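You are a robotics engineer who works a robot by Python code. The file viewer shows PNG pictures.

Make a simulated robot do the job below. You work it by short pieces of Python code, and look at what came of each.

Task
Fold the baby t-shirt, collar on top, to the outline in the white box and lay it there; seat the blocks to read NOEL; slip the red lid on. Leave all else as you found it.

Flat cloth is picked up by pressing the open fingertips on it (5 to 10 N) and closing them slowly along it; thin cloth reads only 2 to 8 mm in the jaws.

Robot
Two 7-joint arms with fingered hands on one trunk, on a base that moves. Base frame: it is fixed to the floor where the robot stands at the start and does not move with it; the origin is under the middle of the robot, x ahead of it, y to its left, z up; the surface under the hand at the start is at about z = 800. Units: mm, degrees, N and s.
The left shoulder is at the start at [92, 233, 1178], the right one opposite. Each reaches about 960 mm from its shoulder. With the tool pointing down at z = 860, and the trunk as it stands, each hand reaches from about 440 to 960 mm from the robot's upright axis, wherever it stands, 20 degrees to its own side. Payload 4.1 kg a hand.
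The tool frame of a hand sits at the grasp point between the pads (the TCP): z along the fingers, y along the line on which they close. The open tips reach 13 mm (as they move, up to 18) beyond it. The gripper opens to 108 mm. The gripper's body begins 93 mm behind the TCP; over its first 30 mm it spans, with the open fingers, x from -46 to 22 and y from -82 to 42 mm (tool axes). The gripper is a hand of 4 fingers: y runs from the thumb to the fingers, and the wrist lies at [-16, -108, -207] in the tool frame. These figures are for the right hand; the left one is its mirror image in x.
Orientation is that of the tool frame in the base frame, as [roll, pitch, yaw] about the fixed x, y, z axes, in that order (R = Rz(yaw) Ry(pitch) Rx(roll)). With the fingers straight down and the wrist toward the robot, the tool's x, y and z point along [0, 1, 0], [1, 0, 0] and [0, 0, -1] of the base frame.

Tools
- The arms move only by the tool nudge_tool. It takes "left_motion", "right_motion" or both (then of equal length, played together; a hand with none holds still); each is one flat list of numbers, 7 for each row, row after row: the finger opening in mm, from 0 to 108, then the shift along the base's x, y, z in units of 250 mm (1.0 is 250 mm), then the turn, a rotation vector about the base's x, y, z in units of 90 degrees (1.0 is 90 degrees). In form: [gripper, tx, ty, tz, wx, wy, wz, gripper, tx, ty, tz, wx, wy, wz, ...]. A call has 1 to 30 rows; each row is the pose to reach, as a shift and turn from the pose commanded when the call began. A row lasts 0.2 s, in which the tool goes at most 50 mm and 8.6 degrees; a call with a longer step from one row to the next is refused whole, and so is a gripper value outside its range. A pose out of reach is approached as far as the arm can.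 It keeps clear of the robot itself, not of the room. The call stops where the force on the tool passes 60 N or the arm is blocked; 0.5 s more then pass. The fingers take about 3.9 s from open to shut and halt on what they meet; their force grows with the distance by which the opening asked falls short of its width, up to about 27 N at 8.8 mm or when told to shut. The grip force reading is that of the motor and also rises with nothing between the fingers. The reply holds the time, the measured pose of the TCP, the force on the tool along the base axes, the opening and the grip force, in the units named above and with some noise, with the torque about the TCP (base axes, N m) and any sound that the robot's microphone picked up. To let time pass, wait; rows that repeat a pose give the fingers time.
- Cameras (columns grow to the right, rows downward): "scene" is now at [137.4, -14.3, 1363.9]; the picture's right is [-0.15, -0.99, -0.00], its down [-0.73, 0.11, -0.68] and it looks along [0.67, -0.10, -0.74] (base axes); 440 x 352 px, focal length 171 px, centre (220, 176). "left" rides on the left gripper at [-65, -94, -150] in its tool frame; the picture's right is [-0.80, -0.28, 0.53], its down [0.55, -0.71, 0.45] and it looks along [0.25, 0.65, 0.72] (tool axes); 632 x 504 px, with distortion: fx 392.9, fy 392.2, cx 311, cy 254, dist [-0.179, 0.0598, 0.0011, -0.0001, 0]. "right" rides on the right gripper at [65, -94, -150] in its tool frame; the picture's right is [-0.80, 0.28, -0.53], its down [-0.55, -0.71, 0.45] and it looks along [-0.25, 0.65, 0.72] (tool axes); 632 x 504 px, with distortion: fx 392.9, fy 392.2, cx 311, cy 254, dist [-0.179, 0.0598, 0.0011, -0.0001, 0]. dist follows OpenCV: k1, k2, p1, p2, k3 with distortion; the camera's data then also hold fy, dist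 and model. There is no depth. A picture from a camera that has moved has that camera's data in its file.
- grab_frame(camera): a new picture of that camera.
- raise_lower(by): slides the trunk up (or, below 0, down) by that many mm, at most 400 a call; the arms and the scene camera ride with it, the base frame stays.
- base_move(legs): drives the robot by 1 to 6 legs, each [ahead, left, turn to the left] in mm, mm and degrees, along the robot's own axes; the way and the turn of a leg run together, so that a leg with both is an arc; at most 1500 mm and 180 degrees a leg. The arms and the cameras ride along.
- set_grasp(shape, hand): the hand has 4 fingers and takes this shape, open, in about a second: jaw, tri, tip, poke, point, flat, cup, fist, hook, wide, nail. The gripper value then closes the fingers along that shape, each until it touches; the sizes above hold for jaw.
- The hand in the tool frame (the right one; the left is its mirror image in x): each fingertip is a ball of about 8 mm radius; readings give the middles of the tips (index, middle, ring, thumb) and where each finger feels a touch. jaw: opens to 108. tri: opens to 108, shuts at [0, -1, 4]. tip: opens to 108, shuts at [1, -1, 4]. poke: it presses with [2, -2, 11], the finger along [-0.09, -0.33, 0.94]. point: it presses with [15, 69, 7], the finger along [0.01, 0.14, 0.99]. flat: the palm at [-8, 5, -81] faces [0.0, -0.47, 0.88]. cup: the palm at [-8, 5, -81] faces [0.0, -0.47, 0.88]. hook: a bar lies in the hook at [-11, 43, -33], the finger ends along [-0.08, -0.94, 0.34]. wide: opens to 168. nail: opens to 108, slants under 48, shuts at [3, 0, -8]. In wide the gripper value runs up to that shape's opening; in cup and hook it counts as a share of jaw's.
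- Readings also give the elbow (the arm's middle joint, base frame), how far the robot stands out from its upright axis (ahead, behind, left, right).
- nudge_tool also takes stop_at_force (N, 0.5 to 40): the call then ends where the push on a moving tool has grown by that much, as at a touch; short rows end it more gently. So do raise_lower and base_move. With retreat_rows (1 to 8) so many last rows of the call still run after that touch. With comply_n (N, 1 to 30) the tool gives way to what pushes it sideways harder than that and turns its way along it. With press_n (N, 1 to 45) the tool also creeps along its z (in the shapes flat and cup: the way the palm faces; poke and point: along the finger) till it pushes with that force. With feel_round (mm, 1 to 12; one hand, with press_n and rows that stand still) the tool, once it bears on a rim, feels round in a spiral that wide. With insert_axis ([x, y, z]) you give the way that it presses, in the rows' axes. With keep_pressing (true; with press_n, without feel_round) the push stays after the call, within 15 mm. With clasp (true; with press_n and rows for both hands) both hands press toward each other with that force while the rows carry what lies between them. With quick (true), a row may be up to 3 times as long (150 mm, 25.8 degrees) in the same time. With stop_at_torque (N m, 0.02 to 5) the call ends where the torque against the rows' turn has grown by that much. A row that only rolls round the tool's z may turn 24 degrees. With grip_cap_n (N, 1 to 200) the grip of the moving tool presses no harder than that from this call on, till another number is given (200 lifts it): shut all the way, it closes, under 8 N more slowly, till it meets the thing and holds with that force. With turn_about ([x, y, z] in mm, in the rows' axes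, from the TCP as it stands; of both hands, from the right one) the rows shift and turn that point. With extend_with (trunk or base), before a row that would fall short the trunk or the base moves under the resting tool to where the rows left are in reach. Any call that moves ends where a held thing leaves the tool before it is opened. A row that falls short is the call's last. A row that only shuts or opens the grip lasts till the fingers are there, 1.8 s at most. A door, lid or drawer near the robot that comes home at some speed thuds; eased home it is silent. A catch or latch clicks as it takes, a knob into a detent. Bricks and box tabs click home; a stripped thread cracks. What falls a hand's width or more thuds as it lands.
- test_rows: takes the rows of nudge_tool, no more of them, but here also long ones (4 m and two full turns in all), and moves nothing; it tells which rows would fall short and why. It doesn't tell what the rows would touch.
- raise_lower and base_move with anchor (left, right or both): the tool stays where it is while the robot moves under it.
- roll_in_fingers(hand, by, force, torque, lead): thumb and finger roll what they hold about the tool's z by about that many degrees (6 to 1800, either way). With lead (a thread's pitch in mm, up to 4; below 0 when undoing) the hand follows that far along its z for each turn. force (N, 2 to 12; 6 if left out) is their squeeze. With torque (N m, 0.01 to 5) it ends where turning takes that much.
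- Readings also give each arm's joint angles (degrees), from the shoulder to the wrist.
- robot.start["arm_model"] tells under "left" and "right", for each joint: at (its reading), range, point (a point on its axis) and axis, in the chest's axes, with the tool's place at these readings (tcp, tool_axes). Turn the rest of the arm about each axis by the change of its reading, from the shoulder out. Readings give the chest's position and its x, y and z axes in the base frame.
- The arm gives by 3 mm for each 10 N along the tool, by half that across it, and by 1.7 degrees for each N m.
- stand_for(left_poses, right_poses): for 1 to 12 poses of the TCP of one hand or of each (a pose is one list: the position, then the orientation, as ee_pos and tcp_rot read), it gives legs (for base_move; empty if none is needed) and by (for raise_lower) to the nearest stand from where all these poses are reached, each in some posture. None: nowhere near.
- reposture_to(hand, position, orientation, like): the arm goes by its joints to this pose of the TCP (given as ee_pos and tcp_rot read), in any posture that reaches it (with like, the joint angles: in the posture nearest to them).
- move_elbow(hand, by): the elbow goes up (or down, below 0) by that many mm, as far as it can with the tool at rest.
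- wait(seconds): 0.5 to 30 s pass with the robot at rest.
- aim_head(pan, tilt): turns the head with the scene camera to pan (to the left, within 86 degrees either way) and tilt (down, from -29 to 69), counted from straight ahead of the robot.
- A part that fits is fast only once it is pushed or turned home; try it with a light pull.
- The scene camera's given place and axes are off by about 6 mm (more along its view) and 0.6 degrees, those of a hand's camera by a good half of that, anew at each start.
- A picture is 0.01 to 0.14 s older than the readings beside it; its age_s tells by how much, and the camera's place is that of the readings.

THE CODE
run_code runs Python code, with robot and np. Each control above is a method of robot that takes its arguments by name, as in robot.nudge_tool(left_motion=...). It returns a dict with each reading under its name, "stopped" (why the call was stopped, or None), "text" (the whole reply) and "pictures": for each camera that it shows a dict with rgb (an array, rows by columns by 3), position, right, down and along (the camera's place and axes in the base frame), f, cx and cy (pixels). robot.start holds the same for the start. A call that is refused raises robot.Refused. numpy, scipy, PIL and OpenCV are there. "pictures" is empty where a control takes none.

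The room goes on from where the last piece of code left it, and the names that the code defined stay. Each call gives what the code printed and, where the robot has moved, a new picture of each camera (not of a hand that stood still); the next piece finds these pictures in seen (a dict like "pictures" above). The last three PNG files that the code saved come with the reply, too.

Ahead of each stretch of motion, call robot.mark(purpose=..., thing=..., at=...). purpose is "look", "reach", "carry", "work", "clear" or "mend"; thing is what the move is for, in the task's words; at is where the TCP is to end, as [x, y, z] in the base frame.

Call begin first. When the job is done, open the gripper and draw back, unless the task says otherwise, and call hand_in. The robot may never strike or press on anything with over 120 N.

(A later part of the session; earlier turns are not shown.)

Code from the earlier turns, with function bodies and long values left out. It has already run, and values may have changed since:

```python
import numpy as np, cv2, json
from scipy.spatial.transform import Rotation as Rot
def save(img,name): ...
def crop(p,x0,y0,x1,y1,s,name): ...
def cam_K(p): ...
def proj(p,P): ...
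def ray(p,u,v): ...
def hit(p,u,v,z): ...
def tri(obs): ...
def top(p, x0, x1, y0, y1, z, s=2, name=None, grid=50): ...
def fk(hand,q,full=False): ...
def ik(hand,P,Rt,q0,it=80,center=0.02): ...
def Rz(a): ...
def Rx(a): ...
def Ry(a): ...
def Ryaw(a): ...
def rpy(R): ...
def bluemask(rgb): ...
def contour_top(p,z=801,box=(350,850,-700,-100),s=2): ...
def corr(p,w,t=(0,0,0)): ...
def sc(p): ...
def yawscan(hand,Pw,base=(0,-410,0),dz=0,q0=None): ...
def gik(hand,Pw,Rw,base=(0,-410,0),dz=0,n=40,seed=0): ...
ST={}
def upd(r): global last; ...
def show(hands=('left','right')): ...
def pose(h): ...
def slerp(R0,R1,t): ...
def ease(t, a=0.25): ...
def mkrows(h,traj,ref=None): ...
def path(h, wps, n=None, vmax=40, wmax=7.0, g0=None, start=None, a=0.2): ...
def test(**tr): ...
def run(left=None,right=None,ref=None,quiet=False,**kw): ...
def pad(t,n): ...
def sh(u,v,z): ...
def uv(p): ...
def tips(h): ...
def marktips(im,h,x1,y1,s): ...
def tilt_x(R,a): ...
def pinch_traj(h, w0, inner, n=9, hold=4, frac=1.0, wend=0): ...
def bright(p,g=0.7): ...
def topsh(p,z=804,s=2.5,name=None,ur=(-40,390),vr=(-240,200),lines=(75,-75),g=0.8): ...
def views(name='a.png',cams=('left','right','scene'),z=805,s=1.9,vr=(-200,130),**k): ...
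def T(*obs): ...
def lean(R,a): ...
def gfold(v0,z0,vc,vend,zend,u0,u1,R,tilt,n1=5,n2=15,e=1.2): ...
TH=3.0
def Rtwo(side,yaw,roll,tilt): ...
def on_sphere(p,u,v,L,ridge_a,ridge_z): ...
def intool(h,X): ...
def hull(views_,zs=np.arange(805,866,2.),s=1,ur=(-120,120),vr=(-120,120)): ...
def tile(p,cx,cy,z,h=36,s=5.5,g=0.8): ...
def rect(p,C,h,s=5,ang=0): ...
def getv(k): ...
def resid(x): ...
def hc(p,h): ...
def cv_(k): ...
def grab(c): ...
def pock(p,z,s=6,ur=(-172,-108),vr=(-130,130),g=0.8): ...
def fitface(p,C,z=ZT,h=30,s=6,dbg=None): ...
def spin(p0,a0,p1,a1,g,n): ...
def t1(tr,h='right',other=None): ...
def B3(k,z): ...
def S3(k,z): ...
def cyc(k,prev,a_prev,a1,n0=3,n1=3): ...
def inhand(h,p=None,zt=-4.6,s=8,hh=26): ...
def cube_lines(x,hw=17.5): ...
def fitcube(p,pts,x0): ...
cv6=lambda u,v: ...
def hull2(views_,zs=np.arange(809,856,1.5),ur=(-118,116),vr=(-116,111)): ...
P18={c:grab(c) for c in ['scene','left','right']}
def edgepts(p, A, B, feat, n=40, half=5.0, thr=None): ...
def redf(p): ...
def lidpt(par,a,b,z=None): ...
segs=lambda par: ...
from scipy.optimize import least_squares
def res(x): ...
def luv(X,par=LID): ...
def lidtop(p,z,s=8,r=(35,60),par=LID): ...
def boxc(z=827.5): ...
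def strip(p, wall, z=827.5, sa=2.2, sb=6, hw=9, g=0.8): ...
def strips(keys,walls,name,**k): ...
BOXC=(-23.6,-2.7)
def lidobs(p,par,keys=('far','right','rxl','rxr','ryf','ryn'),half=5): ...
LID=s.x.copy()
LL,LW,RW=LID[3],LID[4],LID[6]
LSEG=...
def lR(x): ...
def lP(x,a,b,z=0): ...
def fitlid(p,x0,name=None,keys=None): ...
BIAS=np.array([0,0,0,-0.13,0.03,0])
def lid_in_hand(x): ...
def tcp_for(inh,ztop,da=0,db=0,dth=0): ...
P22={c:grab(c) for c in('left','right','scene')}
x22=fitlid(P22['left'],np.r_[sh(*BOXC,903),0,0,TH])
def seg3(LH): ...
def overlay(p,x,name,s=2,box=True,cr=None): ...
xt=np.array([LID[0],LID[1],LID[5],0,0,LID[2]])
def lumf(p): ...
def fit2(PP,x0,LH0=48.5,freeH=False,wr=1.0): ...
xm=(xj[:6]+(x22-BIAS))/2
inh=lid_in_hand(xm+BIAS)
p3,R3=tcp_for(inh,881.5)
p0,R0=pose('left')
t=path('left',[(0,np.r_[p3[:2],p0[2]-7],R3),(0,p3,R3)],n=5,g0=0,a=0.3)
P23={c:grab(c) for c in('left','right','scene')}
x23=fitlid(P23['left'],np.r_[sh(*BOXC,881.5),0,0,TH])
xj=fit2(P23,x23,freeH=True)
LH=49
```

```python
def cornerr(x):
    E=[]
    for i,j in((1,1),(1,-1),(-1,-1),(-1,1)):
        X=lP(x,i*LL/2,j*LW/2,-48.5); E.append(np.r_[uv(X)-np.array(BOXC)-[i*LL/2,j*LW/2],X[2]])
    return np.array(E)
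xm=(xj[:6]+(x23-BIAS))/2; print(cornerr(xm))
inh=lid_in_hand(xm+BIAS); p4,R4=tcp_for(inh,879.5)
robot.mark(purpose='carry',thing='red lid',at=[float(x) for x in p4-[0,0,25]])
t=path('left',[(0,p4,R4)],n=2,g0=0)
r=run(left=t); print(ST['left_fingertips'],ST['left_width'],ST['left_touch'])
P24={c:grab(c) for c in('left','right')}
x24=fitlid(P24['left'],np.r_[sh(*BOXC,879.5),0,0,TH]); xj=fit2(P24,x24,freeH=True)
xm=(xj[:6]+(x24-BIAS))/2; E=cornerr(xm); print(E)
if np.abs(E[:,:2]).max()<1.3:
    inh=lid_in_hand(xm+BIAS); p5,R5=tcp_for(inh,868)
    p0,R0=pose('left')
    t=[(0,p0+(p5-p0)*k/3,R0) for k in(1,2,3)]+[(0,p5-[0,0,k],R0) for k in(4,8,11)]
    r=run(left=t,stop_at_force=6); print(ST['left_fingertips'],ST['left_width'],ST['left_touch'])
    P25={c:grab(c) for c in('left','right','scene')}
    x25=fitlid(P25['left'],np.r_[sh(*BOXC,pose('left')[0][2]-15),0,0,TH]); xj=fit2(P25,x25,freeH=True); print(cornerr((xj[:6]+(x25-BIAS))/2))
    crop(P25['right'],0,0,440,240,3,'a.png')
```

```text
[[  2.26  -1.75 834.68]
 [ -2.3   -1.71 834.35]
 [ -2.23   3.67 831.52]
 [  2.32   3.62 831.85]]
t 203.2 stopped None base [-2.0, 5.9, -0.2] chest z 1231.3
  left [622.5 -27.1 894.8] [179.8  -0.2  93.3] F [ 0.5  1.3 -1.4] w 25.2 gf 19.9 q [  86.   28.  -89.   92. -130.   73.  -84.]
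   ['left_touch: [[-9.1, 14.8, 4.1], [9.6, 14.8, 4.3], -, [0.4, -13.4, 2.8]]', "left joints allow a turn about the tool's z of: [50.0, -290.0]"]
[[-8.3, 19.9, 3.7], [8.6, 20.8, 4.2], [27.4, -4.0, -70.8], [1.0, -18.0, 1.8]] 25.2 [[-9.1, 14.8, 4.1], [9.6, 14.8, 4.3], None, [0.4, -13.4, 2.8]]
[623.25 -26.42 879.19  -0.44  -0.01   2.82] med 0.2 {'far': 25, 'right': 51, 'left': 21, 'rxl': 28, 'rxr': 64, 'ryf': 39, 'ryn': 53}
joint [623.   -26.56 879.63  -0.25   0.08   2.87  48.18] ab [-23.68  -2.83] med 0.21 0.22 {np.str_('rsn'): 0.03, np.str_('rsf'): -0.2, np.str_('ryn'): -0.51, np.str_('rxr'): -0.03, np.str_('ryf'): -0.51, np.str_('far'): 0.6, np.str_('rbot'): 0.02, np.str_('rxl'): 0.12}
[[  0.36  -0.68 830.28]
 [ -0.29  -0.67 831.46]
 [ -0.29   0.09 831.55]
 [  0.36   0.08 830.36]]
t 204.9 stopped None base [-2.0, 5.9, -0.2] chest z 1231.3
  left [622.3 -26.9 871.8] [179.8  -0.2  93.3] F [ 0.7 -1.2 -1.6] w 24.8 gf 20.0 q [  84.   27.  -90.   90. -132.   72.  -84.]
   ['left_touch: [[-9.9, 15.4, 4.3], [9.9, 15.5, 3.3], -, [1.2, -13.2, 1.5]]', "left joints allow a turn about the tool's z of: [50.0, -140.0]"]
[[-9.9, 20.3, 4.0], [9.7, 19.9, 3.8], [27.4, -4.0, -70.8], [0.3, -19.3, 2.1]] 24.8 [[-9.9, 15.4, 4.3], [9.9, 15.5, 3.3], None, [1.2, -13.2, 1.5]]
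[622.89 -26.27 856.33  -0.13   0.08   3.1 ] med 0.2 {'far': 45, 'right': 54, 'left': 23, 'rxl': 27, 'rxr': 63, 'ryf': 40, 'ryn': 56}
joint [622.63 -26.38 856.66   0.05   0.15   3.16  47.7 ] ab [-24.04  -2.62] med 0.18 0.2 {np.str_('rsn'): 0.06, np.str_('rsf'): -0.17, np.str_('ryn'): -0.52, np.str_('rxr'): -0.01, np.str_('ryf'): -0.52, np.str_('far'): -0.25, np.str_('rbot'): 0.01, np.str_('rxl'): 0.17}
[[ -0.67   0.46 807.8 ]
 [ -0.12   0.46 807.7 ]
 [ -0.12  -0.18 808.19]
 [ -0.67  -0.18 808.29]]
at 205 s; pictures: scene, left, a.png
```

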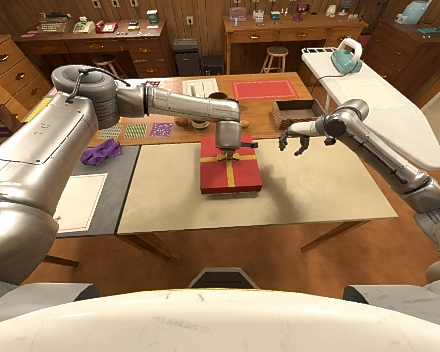

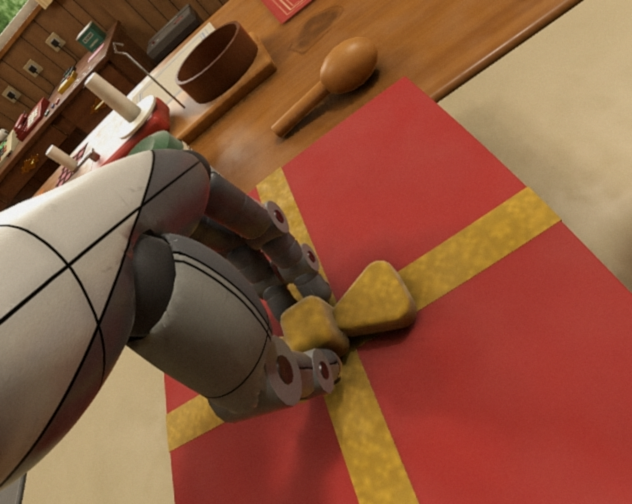

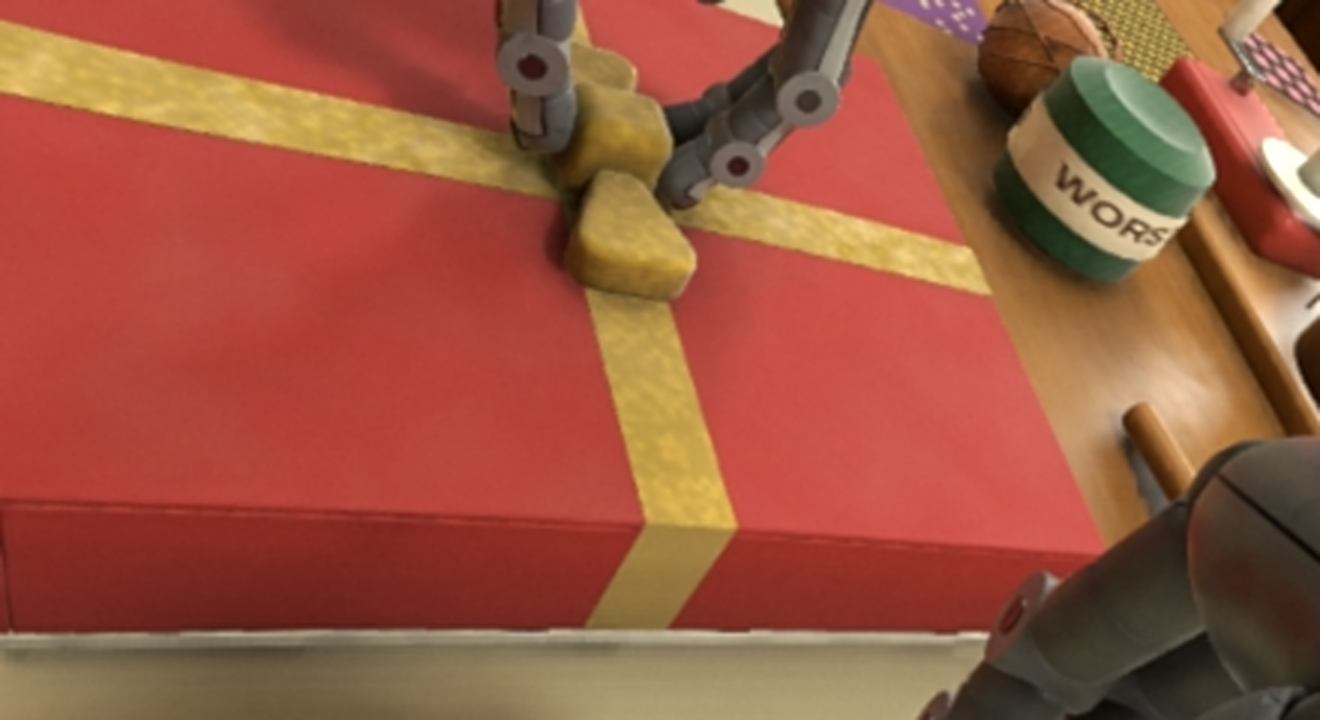

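```python
p0,R0=pose('left')
robot.mark(purpose='work',thing='red lid',at=[float(x) for x in p0-[0,0,3]])
t=[(0,p0,R0)]*6
r=run(left=t,press_n=10); print(ST['left_fingertips'],ST['left_width'],ST['left_touch'])
P26={c:grab(c) for c in('left','right','scene')}
x26=fitlid(P26['left'],np.r_[sh(*BOXC,pose('left')[0][2]-15),0,0,TH]); xj=fit2(P26,x26,freeH=True); print(cornerr((xj[:6]+(x26-BIAS))/2))
crop(P26['right'],0,140,360,240,4,'a.png')
```

```text
t 206.6 stopped None base [-2.0, 5.9, -0.2] chest z 1231.3
  left [622.5 -27.  870.7] [179.6  -0.1  93.3] F [1.2 0.3 8.5] w 25.6 gf 19.6 q [  84.   27.  -90.   90. -132.   72.  -84.]
   ['left_mean force: [0.27, 0.07, 8.31]', 'left_touch: [[-8.8, 14.5, 4.0], [9.4, 15.1, 2.8], -, [1.0, -13.1, 1.5]]', 'right_mean force: [1.23, -1.75, 0.17]', "left joints allow a turn about the tool's z of: [50.0, -140.0]"]
[[-9.9, 20.3, 4.0], [9.6, 20.4, 3.6], [27.4, -4.0, -70.8], [0.3, -19.3, 2.1]] 25.6 [[-8.8, 14.5, 4.0], [9.4, 15.1, 2.8], None, [1.0, -13.1, 1.5]]
[622.89 -26.29 855.91  -0.19   0.02   3.  ] med 0.18 {'far': 45, 'right': 53, 'left': 22, 'rxl': 25, 'rxr': 62, 'ryf': 38, 'ryn': 54}
joint [622.65 -26.41 856.26   0.     0.09   3.06  47.42] ab [-24.02  -2.65] med 0.19 0.18 {np.str_('rsn'): 0.04, np.str_('rsf'): -0.19, np.str_('ryn'): -0.47, np.str_('rxr'): -0.0, np.str_('ryf'): -0.47, np.str_('far'): -0.25, np.str_('rbot'): 0.0, np.str_('rxl'): 0.17}
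[[ -0.39   0.15 807.43]
 [ -0.27   0.15 807.55]
 [ -0.27  -0.   807.74]
 [ -0.39  -0.   807.62]]
at 207 s; pictures: scene, a.png
```

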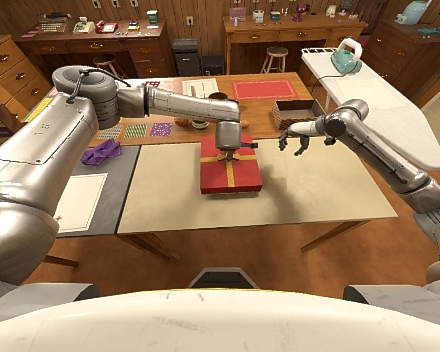

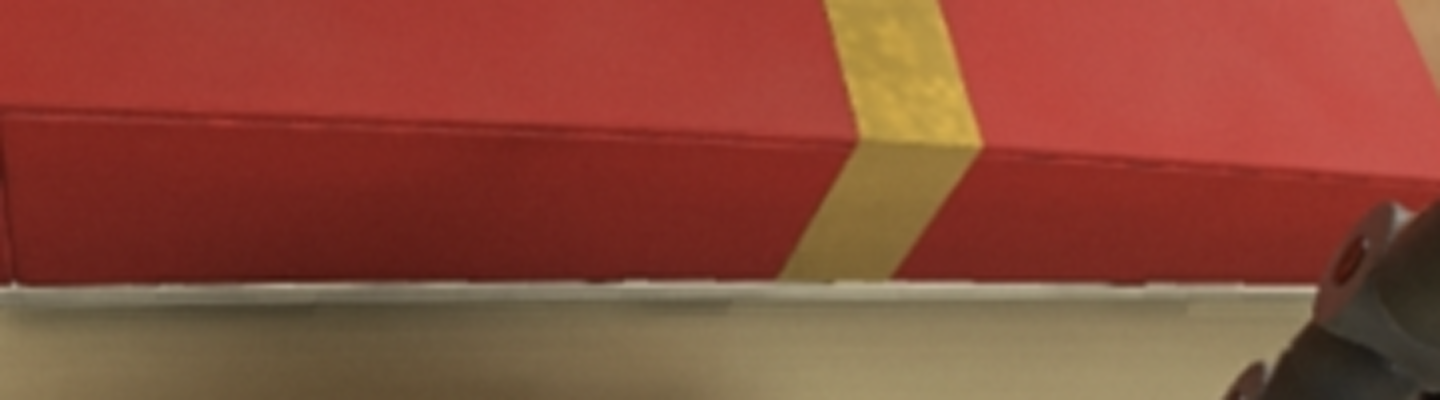

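```python
p0,R0=pose('left')
pe=np.array([560,190,1000.])
robot.mark(purpose='clear',thing='red lid',at=[float(x) for x in pe])
pa=p0+[0,0,2.5]
t=[(46,pa,R0)]+path('left',[(50,pa+[0,0,45],R0),(60,pa+[-15,55,100],R0),(70,pe,Ryaw(5))],g0=46,start=(pa,R0),n=11,a=0.25)
t=[t[0]]+t
print(np.array([x[1] for x in t]))
r=run(left=t,grip_cap_n=200); print(ST['left_touch'] if 'left_touch' in r else None)
P27={c:grab(c) for c in('left','right','scene')}
crop(P27['scene'],90,60,400,260,4,'a.png'); crop(P27['right'],0,0,440,260,3,'b.png')
```

```text
[[ 622.5   -27.    873.2 ]
 [ 622.5   -27.    873.2 ]
 [ 622.5   -27.    880.37]
 [ 622.5   -27.    900.79]
 [ 621.8   -24.39  929.35]
 [ 614.95    0.92  957.97]
 [ 606.29   32.33  974.7 ]
 [ 597.87   61.96  983.71]
 [ 588.59   93.95  991.07]
 [ 578.44  128.42  996.43]
 [ 568.56  161.56  999.26]
 [ 562.19  182.75  999.95]
 [ 560.    190.   1000.  ]]
t 209.8 stopped None base [-2.0, 5.8, -0.2] chest z 1231.3
  left [559.8 189.9 996.2] [180.    0.1  94.9] F [ 0.6 -1.8 -0.6] w 68.4 gf 0.1 q [  89.   67.  -88.  122. -124.   70.  -91.]
   ["left joints allow a turn about the tool's z of: [50.0, -300.0]"]
None
at 210 s; pictures: scene, left, a.png, b.png
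```

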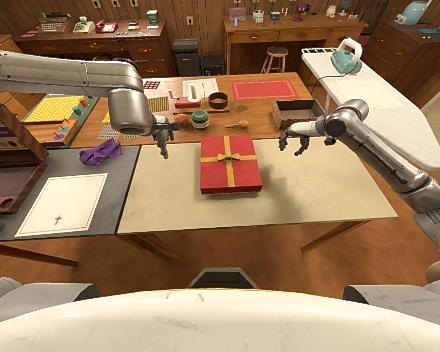

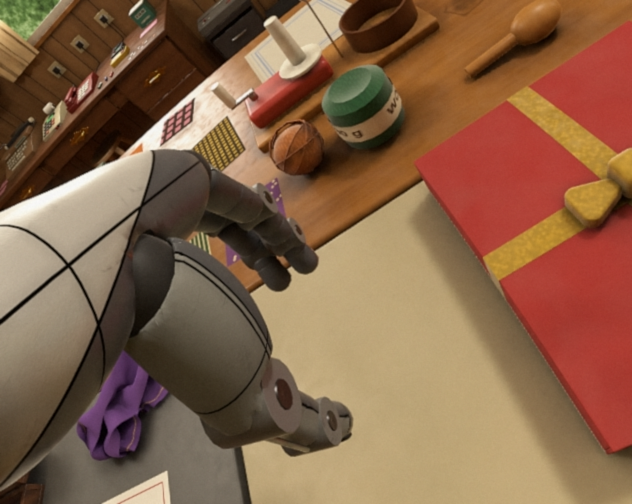

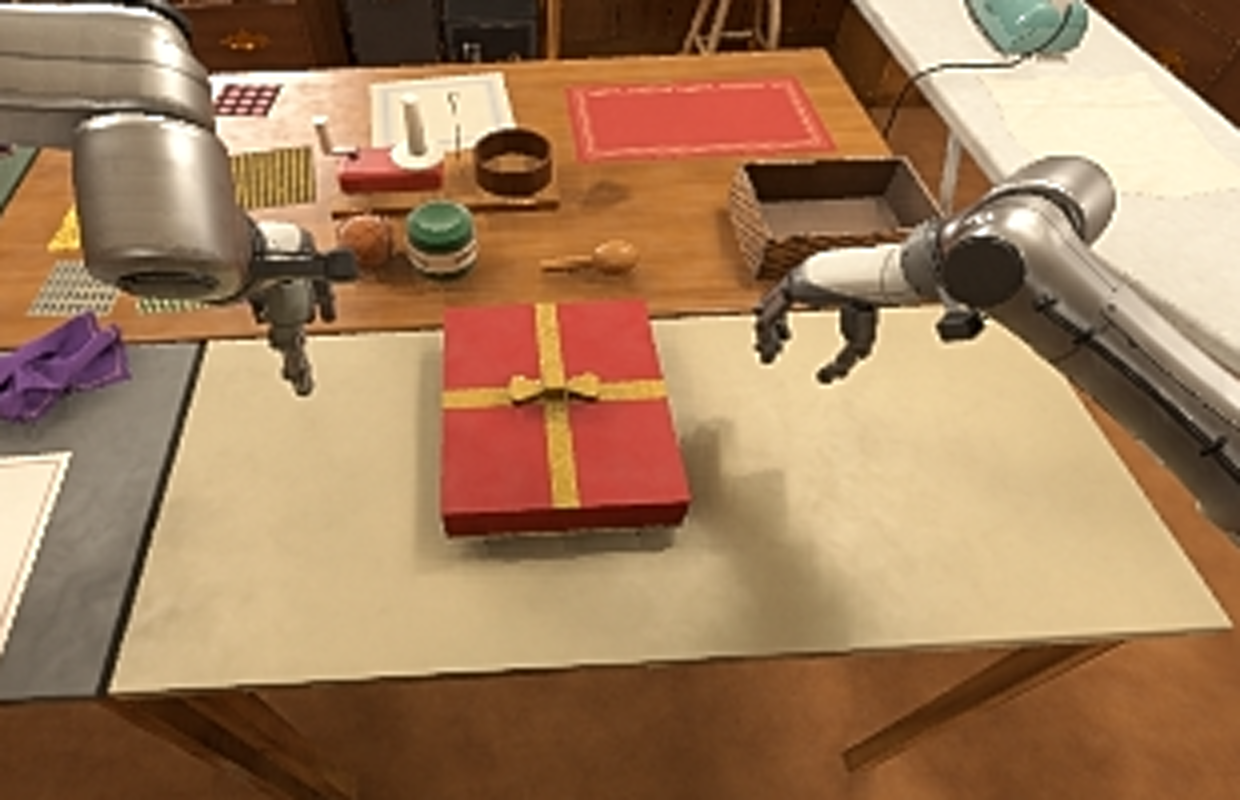

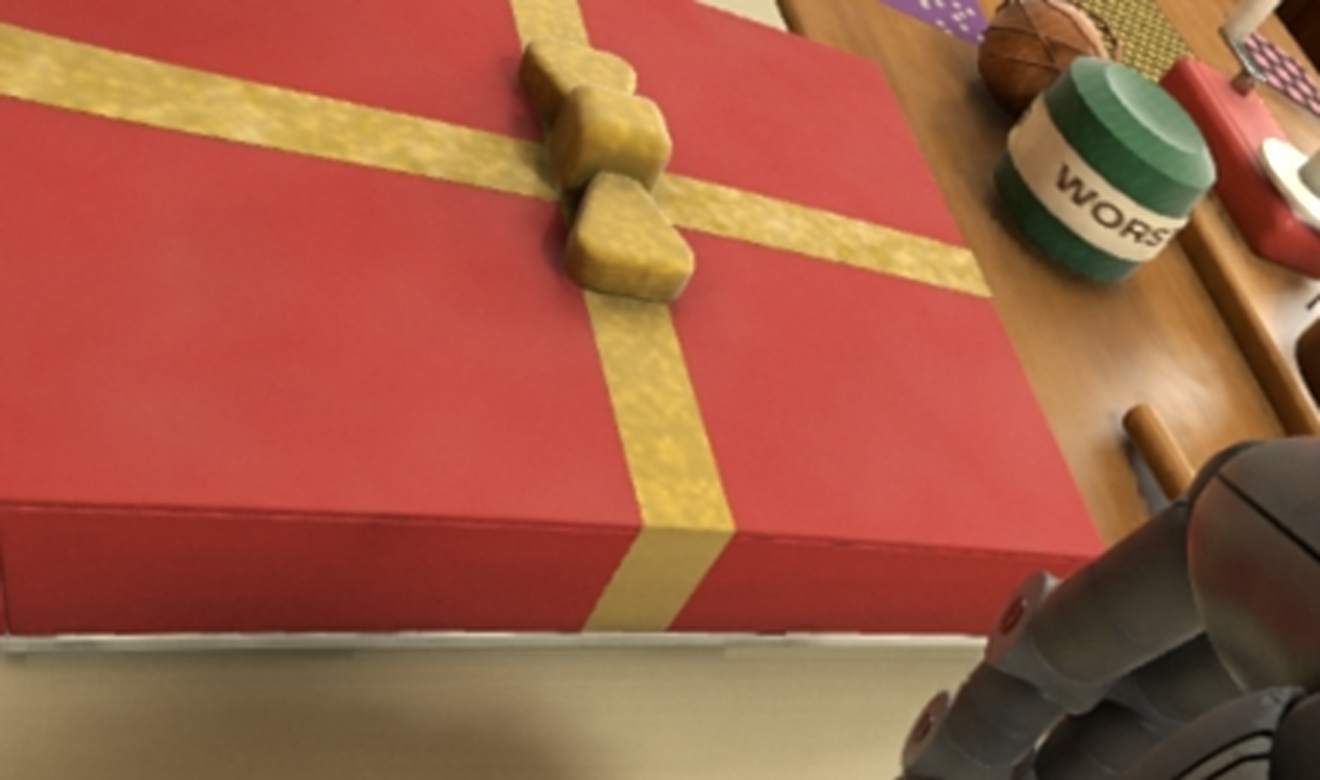

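```python
x27=fitlid(P27['left'],x26); xj=fit2(P27,x27,freeH=True); print(cornerr(xj[:6]))
s0=sc(robot.start['pictures']['scene'])
a=top(s0,350,1350,-950,950,803,0.7,None,0); b=top(P27['scene'],350,1350,-950,950,803,0.7,None,0)
save(np.vstack([a,b]),'a.png')
```

```text
[616.83 -21.91 867.79  -0.31   2.23   2.77] med 0.21 {'far': 81, 'right': 0, 'left': 70, 'rxl': 29, 'rxr': 31, 'ryf': 28, 'ryn': 33}
code90:5: RuntimeWarning: invalid value encountered in divide
  X=A+(B-A)*t; q=proj(p,X); q2=proj(p,X+(B-A)*0.01); d=(q2-q)/np.linalg.norm(q2-q); nn=np.array([-d[1],d[0]])
joint [616.6  -22.26 866.38   0.3    2.06   2.55  47.97] ab [-29.84   1.81] med 0.4 0.63 {np.str_('ryn'): -0.0, np.str_('rxr'): 0.28, np.str_('ryf'): -0.67, np.str_('far'): -0.49, np.str_('rbot'): -0.85, np.str_('rxl'): 1.19}
[[ -7.1    3.64 813.37]
 [ -9.07   3.65 812.09]
 [ -8.87   5.91 822.46]
 [ -6.91   5.9  823.74]]
at 210 s; pictures: a.png
```

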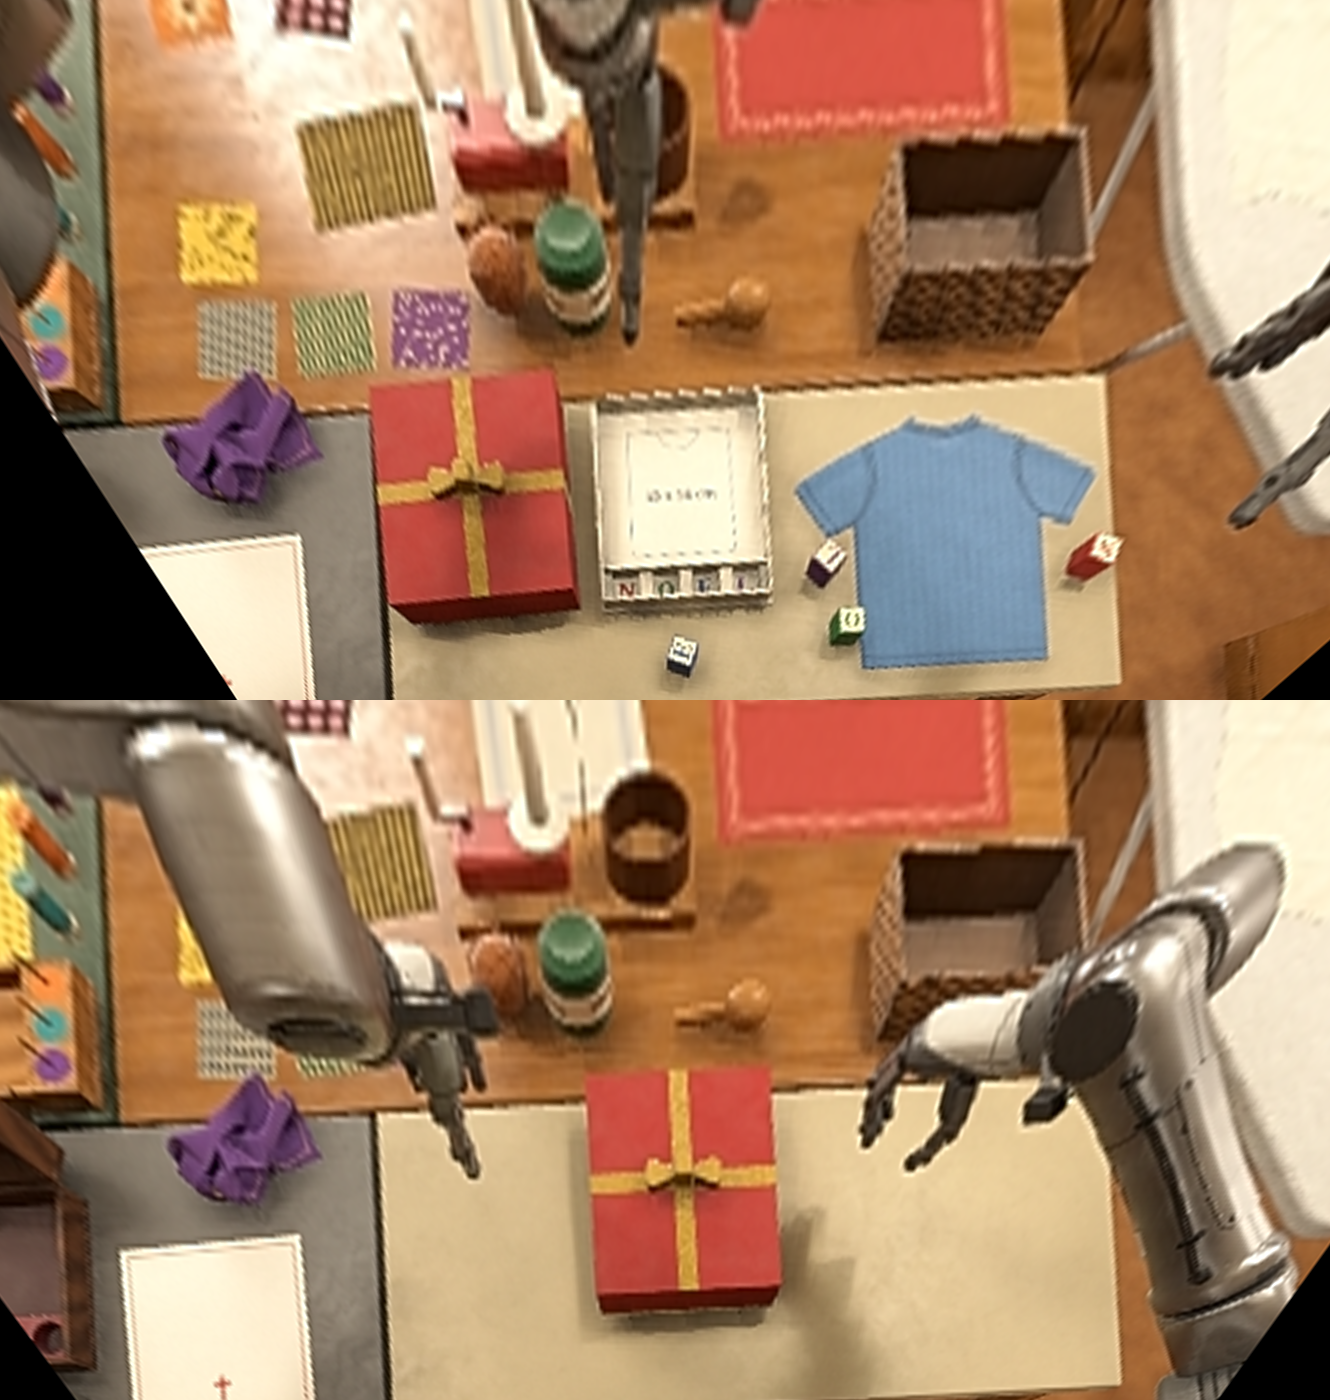

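```python
xs=x26-BIAS
for nm,P in(('pressed',P26),('released',P27)):
    p=P['right']; f=redf(p); out={}
    for k,(A,B) in seg3(47.5).items():
        if k in('left','right'): continue
        e=edgepts(p,lP(xs,*A),lP(xs,*B),f,60,4,0.008)
        c=ray(p,300,200)[0]; n=np.cross(lP(xs,*A)-c,lP(xs,*B)-c); n/=np.linalg.norm(n)
        out[k]=round(float(np.median([n@ray(p,*q)[1]*392 for q in e])),2)
    print(nm,out)
LH=48
overlay(P27['left'],xs,'a.png',3,box=False,cr=(380,0,632,504))
```

```text
pressed {'far': -0.28, 'rxl': 0.43, 'rxr': 0.22, 'ryf': -0.43, 'ryn': -0.49, 'rbot': 0.13, 'rsf': -0.16, 'rsn': 0.06}
released {'far': -0.43, 'rxl': 0.48, 'rxr': 0.4, 'ryf': -0.72, 'ryn': -0.72, 'rbot': 0.12, 'rsf': 0.24, 'rsn': 0.53}
at 210 s; pictures: a.png
```

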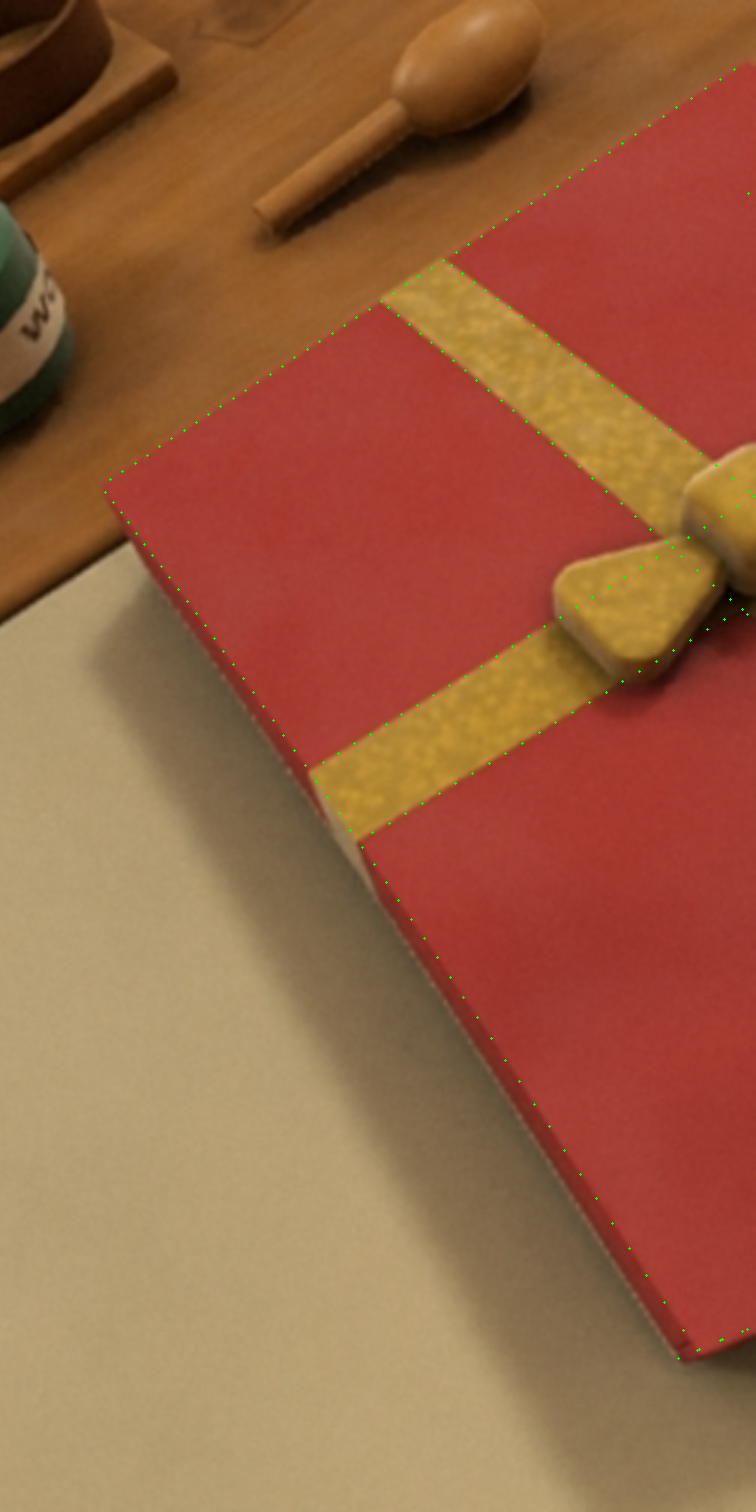

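Request:
hand_in()

```text
Handed in.
```

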